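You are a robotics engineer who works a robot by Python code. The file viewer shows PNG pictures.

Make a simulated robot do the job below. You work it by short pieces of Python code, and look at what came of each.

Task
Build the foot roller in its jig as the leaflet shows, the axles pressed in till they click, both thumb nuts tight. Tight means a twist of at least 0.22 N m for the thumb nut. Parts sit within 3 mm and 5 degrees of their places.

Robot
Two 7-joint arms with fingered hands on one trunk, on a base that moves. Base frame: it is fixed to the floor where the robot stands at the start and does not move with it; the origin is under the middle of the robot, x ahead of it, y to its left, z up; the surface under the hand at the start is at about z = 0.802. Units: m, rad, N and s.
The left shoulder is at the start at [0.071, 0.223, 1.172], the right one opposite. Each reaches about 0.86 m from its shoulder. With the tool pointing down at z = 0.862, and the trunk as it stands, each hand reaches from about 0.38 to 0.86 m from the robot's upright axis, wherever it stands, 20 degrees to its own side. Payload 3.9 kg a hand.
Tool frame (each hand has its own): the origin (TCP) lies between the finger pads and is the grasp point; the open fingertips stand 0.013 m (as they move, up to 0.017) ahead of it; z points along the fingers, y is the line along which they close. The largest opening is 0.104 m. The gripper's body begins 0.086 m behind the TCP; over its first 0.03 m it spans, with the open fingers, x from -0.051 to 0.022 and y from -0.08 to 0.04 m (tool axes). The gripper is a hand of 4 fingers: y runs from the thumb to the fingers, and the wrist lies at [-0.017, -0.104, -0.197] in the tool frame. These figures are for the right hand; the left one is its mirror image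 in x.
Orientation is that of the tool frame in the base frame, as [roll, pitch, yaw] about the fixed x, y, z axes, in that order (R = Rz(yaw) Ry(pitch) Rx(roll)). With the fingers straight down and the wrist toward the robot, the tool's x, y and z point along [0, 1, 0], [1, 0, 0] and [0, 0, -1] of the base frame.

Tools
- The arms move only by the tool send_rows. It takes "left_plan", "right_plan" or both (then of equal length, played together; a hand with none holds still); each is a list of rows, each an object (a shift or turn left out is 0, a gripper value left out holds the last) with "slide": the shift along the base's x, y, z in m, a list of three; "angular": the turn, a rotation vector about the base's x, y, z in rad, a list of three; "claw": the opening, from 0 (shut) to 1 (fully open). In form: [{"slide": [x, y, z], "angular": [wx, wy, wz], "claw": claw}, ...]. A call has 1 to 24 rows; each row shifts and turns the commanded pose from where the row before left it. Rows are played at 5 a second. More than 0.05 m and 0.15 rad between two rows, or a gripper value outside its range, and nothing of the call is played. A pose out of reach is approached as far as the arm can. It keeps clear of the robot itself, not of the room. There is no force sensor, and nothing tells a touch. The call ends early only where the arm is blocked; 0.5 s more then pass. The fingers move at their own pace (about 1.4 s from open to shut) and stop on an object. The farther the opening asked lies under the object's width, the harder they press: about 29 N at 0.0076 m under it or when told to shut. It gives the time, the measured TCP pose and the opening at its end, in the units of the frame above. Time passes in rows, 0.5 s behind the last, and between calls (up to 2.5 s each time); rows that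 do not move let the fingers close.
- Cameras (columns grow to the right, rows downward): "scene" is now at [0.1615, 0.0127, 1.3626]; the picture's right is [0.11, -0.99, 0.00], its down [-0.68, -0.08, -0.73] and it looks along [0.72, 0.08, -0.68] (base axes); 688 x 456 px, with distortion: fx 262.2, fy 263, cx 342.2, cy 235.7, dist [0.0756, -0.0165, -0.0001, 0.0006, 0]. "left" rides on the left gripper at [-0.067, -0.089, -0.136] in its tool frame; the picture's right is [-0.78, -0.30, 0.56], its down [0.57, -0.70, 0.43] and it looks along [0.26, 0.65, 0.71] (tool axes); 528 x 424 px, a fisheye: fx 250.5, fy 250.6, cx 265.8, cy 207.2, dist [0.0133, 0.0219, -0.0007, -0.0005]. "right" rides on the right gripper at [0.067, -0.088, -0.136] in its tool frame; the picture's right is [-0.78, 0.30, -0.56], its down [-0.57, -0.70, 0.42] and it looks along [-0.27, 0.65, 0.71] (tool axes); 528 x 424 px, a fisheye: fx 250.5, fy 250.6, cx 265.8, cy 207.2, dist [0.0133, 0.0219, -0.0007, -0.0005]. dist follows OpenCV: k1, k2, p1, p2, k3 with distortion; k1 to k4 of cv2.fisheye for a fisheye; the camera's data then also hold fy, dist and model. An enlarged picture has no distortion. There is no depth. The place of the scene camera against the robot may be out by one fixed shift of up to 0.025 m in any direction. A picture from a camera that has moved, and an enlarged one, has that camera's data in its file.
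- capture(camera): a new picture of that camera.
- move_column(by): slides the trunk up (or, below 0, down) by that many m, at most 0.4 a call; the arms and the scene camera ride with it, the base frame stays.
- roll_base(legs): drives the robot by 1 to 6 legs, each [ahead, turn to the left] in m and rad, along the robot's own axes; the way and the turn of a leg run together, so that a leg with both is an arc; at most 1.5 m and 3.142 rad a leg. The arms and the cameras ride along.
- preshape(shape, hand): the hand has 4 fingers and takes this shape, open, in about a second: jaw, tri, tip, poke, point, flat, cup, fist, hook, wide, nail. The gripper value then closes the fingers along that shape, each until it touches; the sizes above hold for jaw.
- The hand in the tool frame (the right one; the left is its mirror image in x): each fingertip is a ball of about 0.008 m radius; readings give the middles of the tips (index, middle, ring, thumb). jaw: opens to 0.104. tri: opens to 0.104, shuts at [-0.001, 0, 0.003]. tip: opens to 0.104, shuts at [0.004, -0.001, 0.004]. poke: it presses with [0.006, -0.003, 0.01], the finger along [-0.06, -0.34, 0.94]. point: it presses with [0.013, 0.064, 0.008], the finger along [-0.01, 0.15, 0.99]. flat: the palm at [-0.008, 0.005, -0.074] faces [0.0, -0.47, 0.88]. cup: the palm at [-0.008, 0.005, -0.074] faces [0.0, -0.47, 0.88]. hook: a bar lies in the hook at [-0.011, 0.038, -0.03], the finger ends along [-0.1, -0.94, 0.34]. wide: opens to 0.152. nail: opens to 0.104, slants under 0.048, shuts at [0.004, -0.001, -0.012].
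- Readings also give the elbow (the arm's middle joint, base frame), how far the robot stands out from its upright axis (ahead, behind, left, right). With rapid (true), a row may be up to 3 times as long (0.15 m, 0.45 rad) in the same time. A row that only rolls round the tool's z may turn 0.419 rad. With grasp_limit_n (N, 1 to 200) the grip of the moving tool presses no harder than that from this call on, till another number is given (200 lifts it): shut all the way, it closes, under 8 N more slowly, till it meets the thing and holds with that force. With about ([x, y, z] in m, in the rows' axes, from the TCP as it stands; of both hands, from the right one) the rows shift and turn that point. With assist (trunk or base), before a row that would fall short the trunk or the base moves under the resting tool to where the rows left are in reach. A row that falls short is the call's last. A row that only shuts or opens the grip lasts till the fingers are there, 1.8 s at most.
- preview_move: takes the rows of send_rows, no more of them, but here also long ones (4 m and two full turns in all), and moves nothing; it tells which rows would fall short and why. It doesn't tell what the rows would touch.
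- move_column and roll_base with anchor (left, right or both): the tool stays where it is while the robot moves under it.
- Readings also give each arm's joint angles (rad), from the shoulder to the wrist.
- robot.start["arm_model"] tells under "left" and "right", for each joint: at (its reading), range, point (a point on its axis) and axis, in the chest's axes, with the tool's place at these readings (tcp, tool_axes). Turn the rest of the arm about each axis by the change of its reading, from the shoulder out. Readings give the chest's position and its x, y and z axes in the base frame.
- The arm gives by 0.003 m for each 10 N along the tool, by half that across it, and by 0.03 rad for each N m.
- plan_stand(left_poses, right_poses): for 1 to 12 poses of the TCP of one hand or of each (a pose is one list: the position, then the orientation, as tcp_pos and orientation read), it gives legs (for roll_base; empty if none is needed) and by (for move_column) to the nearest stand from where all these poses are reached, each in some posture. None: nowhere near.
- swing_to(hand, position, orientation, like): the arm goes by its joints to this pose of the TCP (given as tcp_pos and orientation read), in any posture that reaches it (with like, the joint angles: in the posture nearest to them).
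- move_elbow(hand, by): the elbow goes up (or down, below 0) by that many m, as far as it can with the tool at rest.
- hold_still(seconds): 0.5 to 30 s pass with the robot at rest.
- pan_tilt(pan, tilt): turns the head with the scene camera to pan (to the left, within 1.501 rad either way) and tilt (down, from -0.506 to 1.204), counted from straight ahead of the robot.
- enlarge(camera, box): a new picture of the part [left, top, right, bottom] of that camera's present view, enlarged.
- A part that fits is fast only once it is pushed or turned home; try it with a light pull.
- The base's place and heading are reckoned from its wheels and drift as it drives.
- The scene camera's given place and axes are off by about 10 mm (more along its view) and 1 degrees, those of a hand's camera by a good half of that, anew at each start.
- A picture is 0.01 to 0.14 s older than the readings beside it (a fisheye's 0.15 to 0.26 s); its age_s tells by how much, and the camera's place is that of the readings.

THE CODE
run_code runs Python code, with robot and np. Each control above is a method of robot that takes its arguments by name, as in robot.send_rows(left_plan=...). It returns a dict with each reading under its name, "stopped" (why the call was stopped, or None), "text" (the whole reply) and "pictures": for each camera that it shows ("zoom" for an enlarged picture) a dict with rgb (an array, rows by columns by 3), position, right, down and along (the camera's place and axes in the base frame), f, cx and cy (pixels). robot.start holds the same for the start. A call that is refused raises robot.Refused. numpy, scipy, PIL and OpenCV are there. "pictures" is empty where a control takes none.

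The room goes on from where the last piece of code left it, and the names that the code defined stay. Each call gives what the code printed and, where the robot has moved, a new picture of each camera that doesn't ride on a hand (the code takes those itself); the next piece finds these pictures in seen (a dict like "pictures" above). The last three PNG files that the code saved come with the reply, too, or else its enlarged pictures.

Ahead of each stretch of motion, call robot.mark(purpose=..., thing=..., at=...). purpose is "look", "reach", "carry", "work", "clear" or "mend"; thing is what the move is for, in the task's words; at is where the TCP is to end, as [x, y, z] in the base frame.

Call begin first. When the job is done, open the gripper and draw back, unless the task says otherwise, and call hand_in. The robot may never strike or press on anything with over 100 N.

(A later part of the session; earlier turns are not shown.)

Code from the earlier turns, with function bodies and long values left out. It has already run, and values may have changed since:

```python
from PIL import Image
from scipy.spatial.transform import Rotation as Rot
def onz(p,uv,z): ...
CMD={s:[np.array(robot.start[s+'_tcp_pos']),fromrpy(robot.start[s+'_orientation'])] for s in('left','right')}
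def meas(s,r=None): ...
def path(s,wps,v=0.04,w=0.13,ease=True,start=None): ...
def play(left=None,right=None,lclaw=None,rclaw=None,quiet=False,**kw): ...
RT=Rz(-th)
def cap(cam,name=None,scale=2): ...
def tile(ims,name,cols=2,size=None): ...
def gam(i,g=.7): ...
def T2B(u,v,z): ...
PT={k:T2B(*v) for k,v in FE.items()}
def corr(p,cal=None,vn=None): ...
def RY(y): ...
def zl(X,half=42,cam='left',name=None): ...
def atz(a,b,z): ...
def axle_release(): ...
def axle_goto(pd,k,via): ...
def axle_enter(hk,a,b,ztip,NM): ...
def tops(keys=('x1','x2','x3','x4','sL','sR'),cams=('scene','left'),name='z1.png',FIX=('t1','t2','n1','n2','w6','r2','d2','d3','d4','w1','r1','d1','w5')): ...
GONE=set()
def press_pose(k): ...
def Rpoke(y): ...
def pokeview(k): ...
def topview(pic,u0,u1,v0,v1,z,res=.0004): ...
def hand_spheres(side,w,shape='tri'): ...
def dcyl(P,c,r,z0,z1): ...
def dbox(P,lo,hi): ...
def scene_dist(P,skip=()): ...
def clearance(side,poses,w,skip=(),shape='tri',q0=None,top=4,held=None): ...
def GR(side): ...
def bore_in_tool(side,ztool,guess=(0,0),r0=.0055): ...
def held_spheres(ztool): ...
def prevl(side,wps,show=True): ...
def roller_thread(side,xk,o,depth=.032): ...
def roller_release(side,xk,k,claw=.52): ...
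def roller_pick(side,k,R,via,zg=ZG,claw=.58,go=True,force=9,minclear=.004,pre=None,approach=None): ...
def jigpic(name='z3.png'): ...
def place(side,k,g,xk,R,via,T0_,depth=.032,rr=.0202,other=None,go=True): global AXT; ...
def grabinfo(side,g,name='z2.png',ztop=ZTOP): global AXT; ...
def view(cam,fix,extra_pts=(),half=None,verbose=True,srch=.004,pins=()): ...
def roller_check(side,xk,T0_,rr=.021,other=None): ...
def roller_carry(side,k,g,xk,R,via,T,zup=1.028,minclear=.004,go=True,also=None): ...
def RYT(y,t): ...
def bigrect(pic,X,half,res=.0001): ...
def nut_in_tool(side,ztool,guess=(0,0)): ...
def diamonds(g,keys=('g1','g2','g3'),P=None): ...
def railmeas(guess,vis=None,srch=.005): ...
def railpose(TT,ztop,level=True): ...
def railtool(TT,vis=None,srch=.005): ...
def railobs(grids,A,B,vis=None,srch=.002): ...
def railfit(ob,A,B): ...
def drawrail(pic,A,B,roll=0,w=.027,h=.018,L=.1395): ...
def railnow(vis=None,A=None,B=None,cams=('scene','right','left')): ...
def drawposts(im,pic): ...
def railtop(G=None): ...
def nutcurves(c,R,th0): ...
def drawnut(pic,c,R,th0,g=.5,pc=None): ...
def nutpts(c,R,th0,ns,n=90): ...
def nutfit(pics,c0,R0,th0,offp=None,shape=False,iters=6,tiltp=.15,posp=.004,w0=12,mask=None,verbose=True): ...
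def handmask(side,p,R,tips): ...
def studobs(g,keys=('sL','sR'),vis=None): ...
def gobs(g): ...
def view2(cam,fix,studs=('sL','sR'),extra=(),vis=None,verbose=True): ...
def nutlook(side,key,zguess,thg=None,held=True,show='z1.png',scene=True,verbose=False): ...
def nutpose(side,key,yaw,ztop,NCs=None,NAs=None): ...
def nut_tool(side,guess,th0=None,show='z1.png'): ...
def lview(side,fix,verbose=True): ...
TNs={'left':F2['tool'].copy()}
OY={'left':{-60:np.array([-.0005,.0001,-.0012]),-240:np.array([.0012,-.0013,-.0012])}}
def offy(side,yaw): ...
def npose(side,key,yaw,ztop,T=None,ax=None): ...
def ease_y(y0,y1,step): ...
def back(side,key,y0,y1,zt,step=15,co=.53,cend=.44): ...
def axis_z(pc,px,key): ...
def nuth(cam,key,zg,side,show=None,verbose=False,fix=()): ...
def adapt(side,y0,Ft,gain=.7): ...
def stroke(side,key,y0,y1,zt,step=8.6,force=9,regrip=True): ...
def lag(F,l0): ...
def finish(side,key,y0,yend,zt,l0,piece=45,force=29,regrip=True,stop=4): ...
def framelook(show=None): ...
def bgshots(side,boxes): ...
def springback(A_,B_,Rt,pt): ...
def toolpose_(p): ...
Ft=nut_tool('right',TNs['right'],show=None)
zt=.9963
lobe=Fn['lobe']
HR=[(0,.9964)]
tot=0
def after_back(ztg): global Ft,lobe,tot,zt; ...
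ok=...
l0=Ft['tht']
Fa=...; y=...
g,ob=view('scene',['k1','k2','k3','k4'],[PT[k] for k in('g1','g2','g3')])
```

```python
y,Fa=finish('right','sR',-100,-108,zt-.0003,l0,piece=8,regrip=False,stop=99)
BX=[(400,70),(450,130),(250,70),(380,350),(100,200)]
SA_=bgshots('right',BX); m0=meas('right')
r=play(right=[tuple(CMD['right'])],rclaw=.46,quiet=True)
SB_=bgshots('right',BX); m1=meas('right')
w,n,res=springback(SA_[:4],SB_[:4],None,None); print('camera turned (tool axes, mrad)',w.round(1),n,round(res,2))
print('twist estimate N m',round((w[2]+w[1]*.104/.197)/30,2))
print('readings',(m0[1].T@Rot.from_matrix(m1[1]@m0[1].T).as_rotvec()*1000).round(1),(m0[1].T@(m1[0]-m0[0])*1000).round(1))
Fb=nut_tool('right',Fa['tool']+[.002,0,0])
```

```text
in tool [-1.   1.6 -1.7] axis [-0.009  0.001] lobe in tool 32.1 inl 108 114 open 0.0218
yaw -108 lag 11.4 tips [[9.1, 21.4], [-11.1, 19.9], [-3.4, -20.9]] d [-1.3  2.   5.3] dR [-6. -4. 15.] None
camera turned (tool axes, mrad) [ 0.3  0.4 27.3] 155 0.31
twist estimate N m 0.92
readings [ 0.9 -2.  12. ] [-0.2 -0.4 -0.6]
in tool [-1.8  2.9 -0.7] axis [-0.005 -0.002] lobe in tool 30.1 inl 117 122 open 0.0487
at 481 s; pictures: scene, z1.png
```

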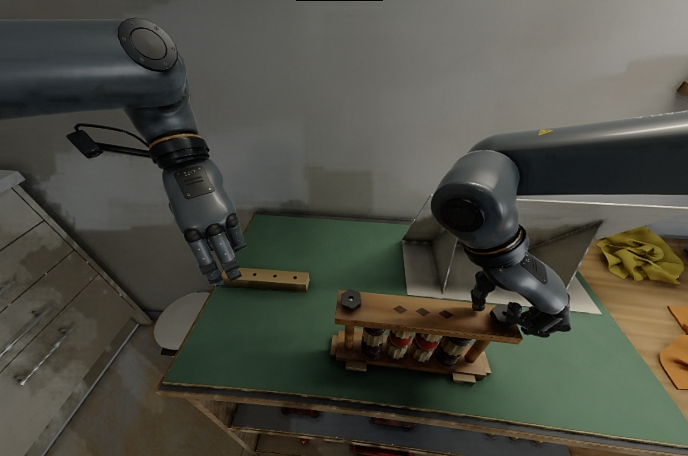

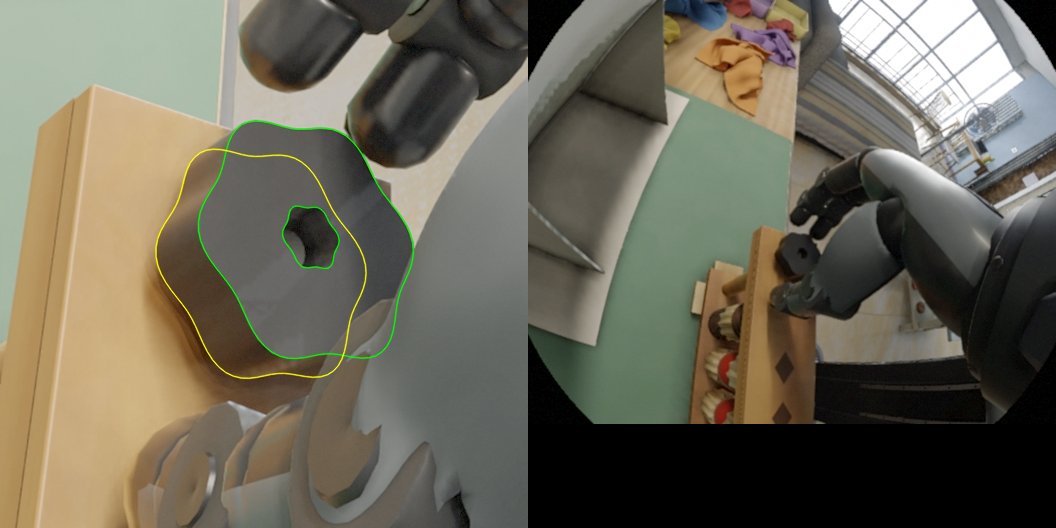

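```python
pcr,Rcr=CMD['right']
wr=[(pcr+[0,0,.04],Rcr),(T2B(.46,.17,1.055),RY(-100)),(T2B(.44,.02,1.06),RY(-80))]
pr=path('right',wr,v=.035); clearance('right',pr[1:],0.1,skip=('n2',),top=3)
if 'every row' in prevl('right',wr):
    robot.mark(purpose='clear',thing='foot roller',at=wr[-1][0].tolist())
    r=play(right=pr,left=[tuple(CMD['left'])],rclaw=[.5,.6]+[1.]*(len(pr)-2),lclaw=1.,grasp_limit_n=200)
g,ob=view('scene',['k1','k2','k3','k4'],[PT[k] for k in('g1','g2','g3')])
for p_,k,px,_ in gobs(g): print(k,(RT@(onz(corr(p_),px,PT[k][2])-PT[k])*1000).round(1))
GONE.add('sR')
Fa=nuth('scene','sL',.991,'left',fix=('k1','k2','k3')); Fb=nuth('scene','sR',.991,'right',fix=('k1','k2','k3'))
z=zl(T2B(.46,.35,.90),72,'scene'); Image.fromarray(gam(z)).resize((1376,904),Image.LANCZOS).save('z1.png')
z1=zl(T2B(.44,.46,.83),34,'scene'); z2=zl(T2B(.44,.26,.83),34,'scene')
tile([gam(z1),gam(z2),Fa['ims'][0],Fb['ims'][0]],'z2.png',2)
```

```text
clear: top 44mm (tip,row 0), sR 48mm (tip,row 1), x4 54mm (tip,row 0)
every row is in reach
left p [0.6919 0.4588 1.0547] d [1.4 4.4 4.7] dR [-1.  2.  4.] open 0.0949 q [1.78, 1.538, -1.585, 1.969, 2.569, -1.592, -1.696]
right p [ 0.4133 -0.143   1.0653] d [-2.2  3.3  5.3] dR [1. 5. 0.] open 0.0951 q [2.087, 2.108, -1.894, 2.187, -1.923, 1.805, -1.419]
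t 483.0 stopped None chest [0.2171, 0.404, 1.172]
scene resect ['k1', 'k2', 'k3', 'k1', 'k2', 'k3'] [-0.6  0.   0.1  0.  -1.4 -0.1] res px 3.83
g1 [ 0.4 -1.   0. ]
g2 [ 0.2 -1.1  0. ]
g3 [-0.  -1.2  0. ]
scene ['k1', 'k2', 'k3', 'g1', 'g2', 'g3'] z 0.9922 miss 0.8 lobe 12.1 inl 157/159
scene ['k1', 'k2', 'k3', 'g1', 'g2', 'g3'] z 0.9909 miss 0.8 lobe 11.8 inl 149/157
at 501 s; pictures: scene, z1.png, z2.png
```

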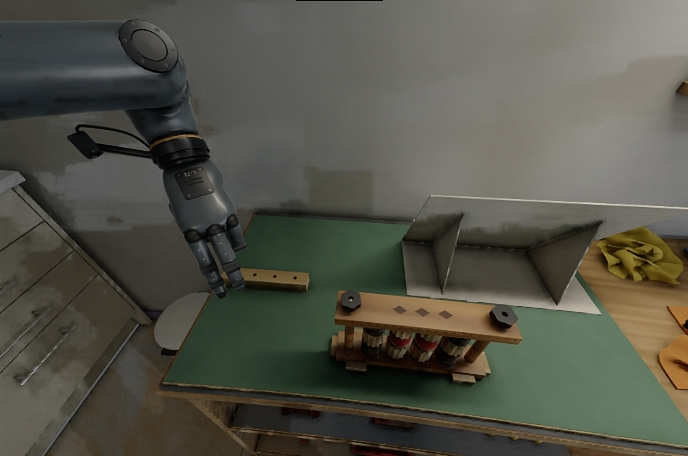

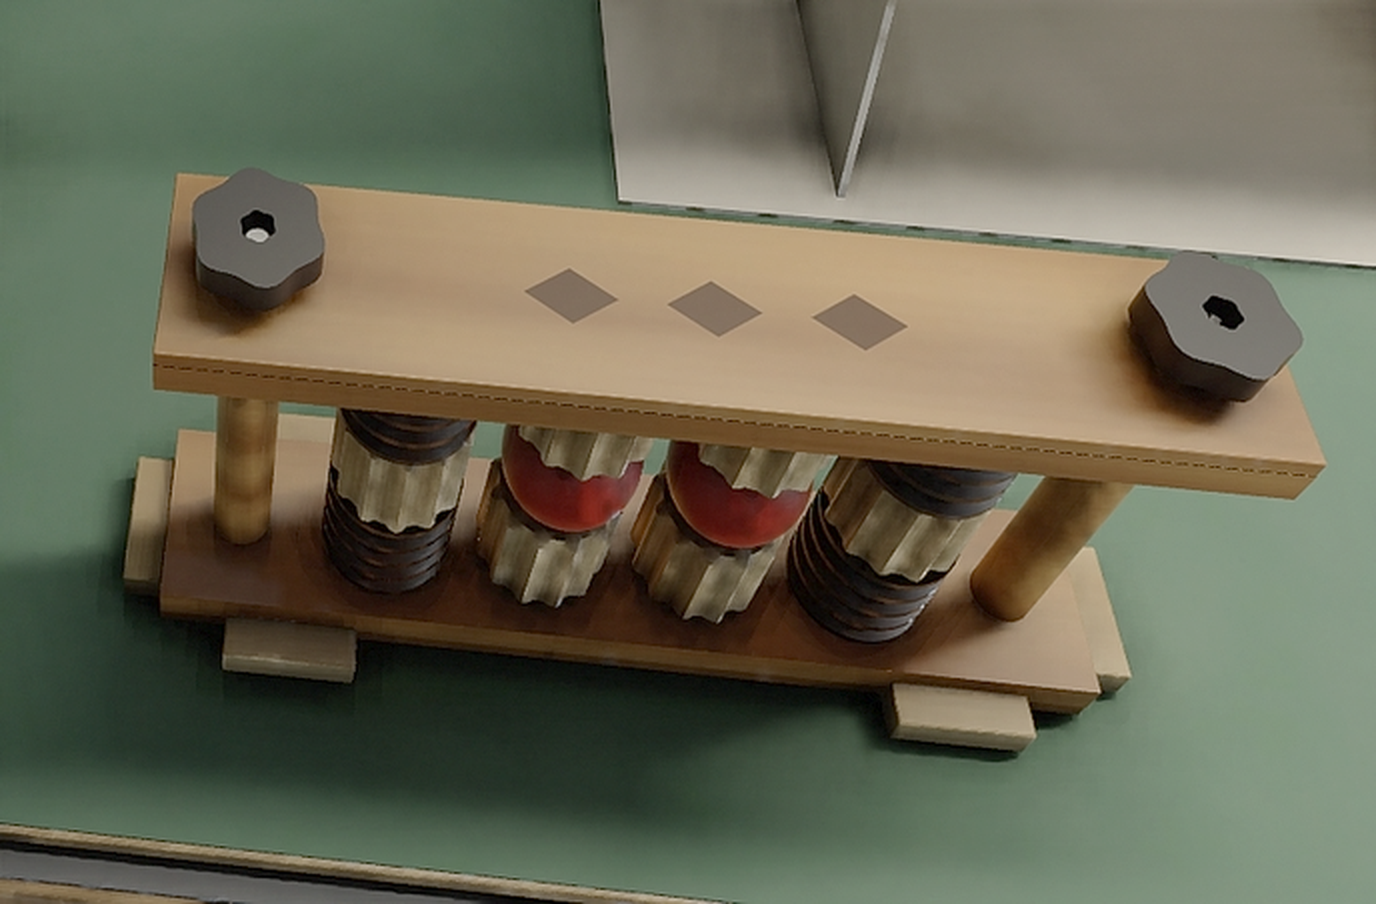

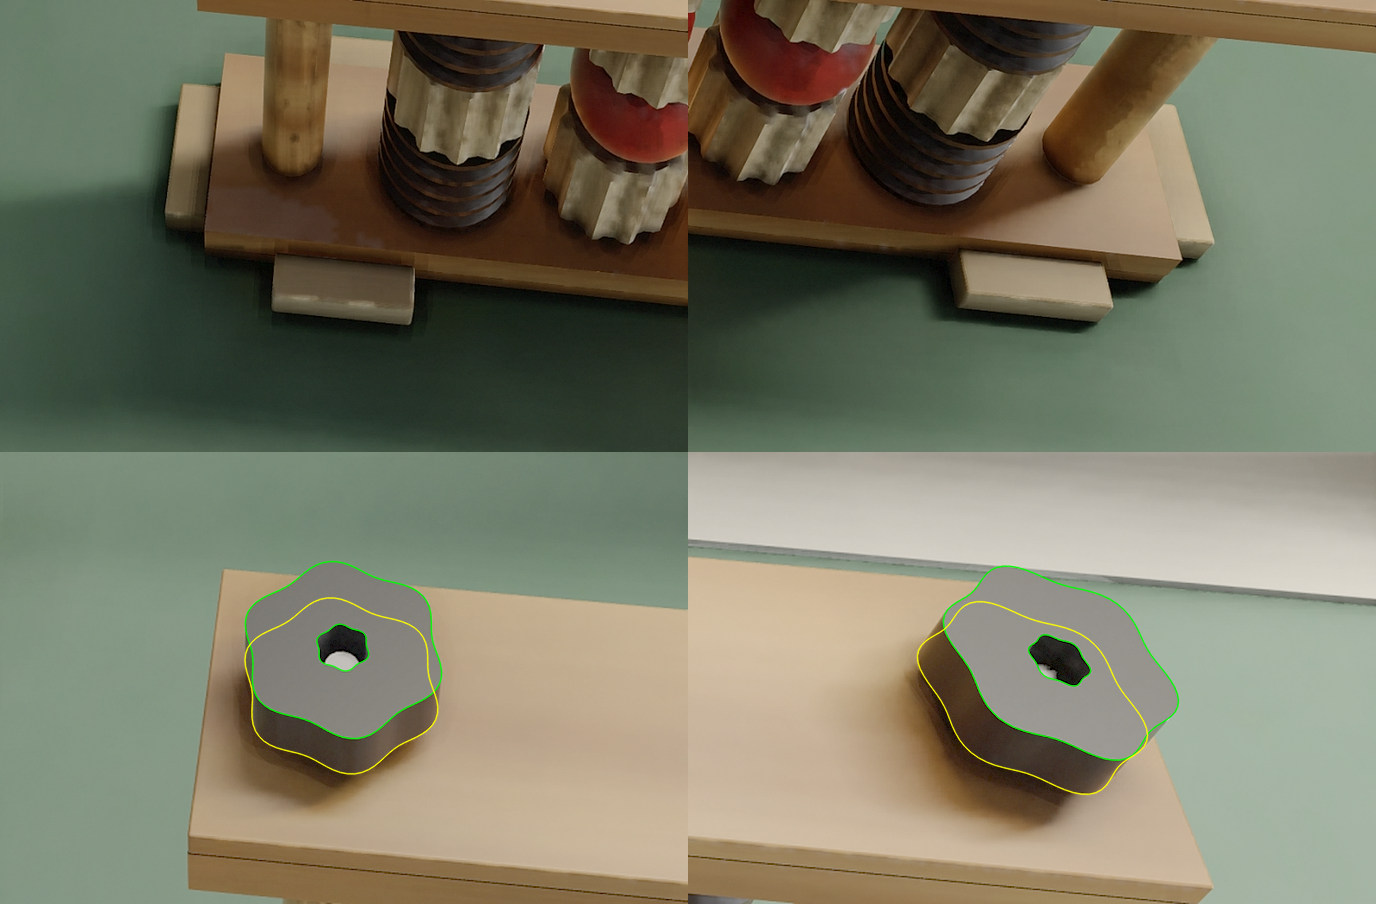

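```python
t0=robot.capture(camera='scene').get('clock')
g,ob=view('scene',['k1','k2','k3','k4'],[PT[k] for k in('g1','g2','g3')])
for p_,k,px,_ in gobs(g): print(k,(RT@(onz(corr(p_),px,PT[k][2])-PT[k])*1000).round(1))
Fa=nuth('scene','sL',.991,'left',fix=('k1','k2','k3')); Fb=nuth('scene','sR',.991,'right',fix=('k1','k2','k3'))
za=zl(T2B(.46,.35,.90),72,'scene'); zb=zl(T2B(.46,.35,.90),72,'scene')
rr=robot.capture(camera='right'); print(t0,rr.get('clock'),rr.get('left_opening'),rr.get('right_opening'))
df=np.clip(128+3*(zb['rgb'].astype(int)-za['rgb']),0,255).astype(np.uint8)
tile([gam(za),df],'z1.png',2)
b=cap('right'); c=cap('left'); tile([gam(b),gam(c)],'z2.png',2)
zz=zl(T2B(.463,.36,.93),80,'right'); Image.fromarray(gam(zz)).resize((900,900),Image.LANCZOS).save('z3.png')
```

```text
scene resect ['k1', 'k2', 'k3'] [-0.6  0.   0.2 -0.1 -1.4 -0.4] res px 0.15
g1 [0.3 0.1 0. ]
g2 [0.2 0.2 0. ]
g3 [-0.   0.2  0. ]
scene ['k1', 'k2', 'k3', 'g1', 'g2', 'g3'] z 0.9920 miss 0.4 lobe 12.1 inl 155/157
scene ['k1', 'k2', 'k3', 'g1', 'g2', 'g3'] z 0.9911 miss 0.5 lobe 12.0 inl 148/158
None None None None
at 522 s; pictures: z1.png, z2.png, z3.png
```

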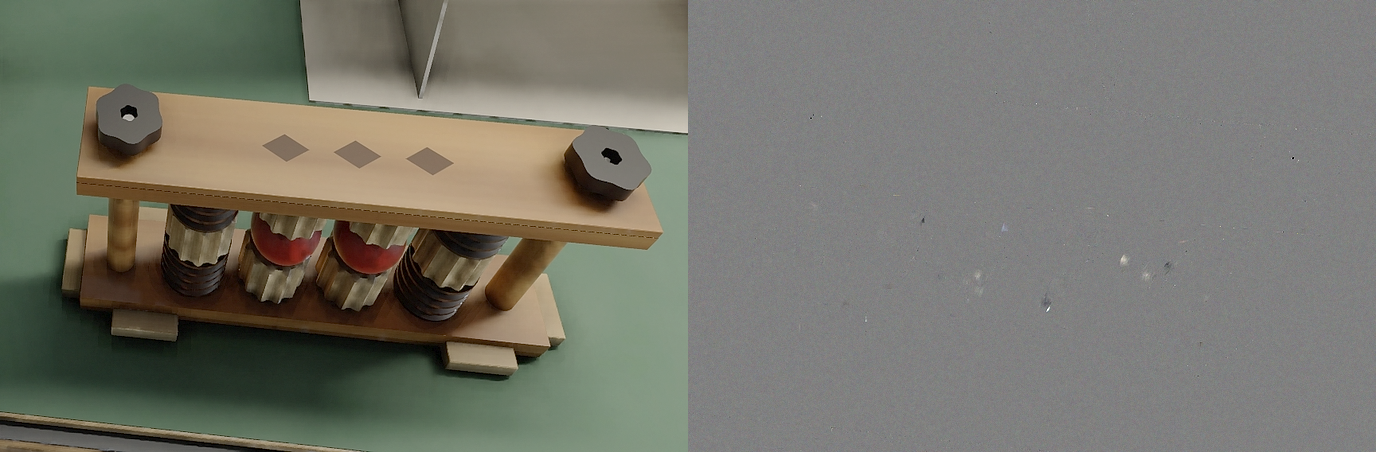

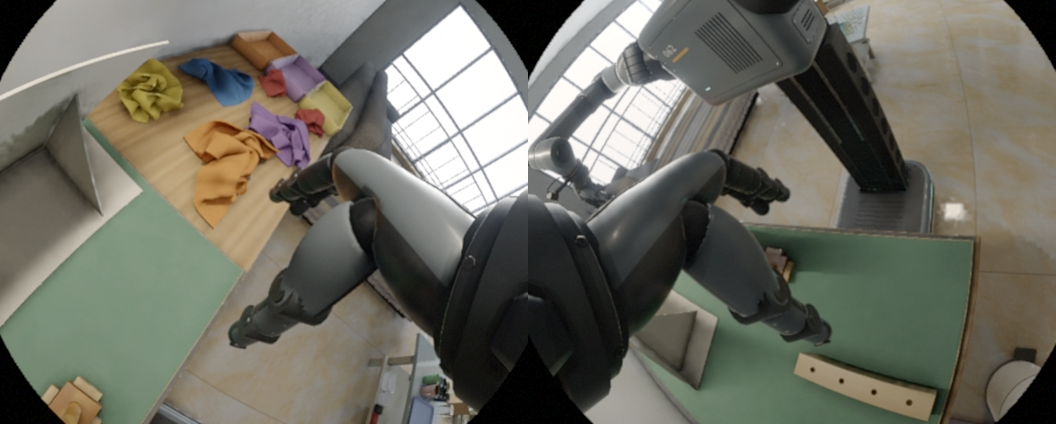

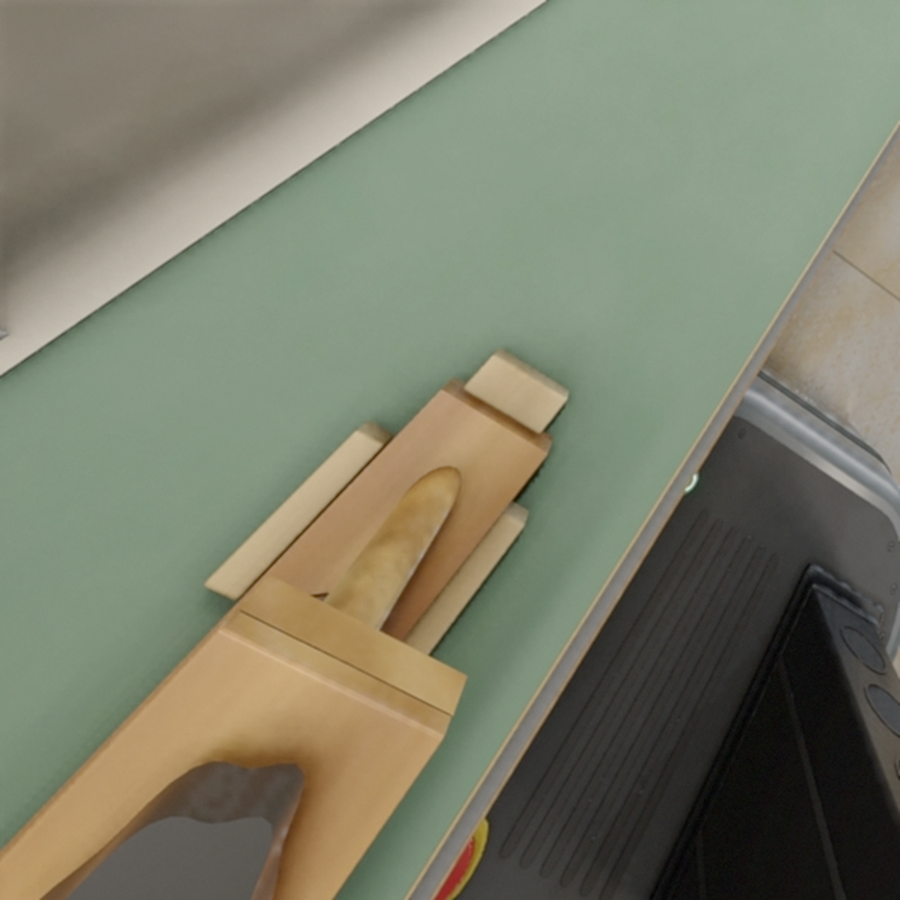

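Request:
hand_in()

```text
Handed in.
```

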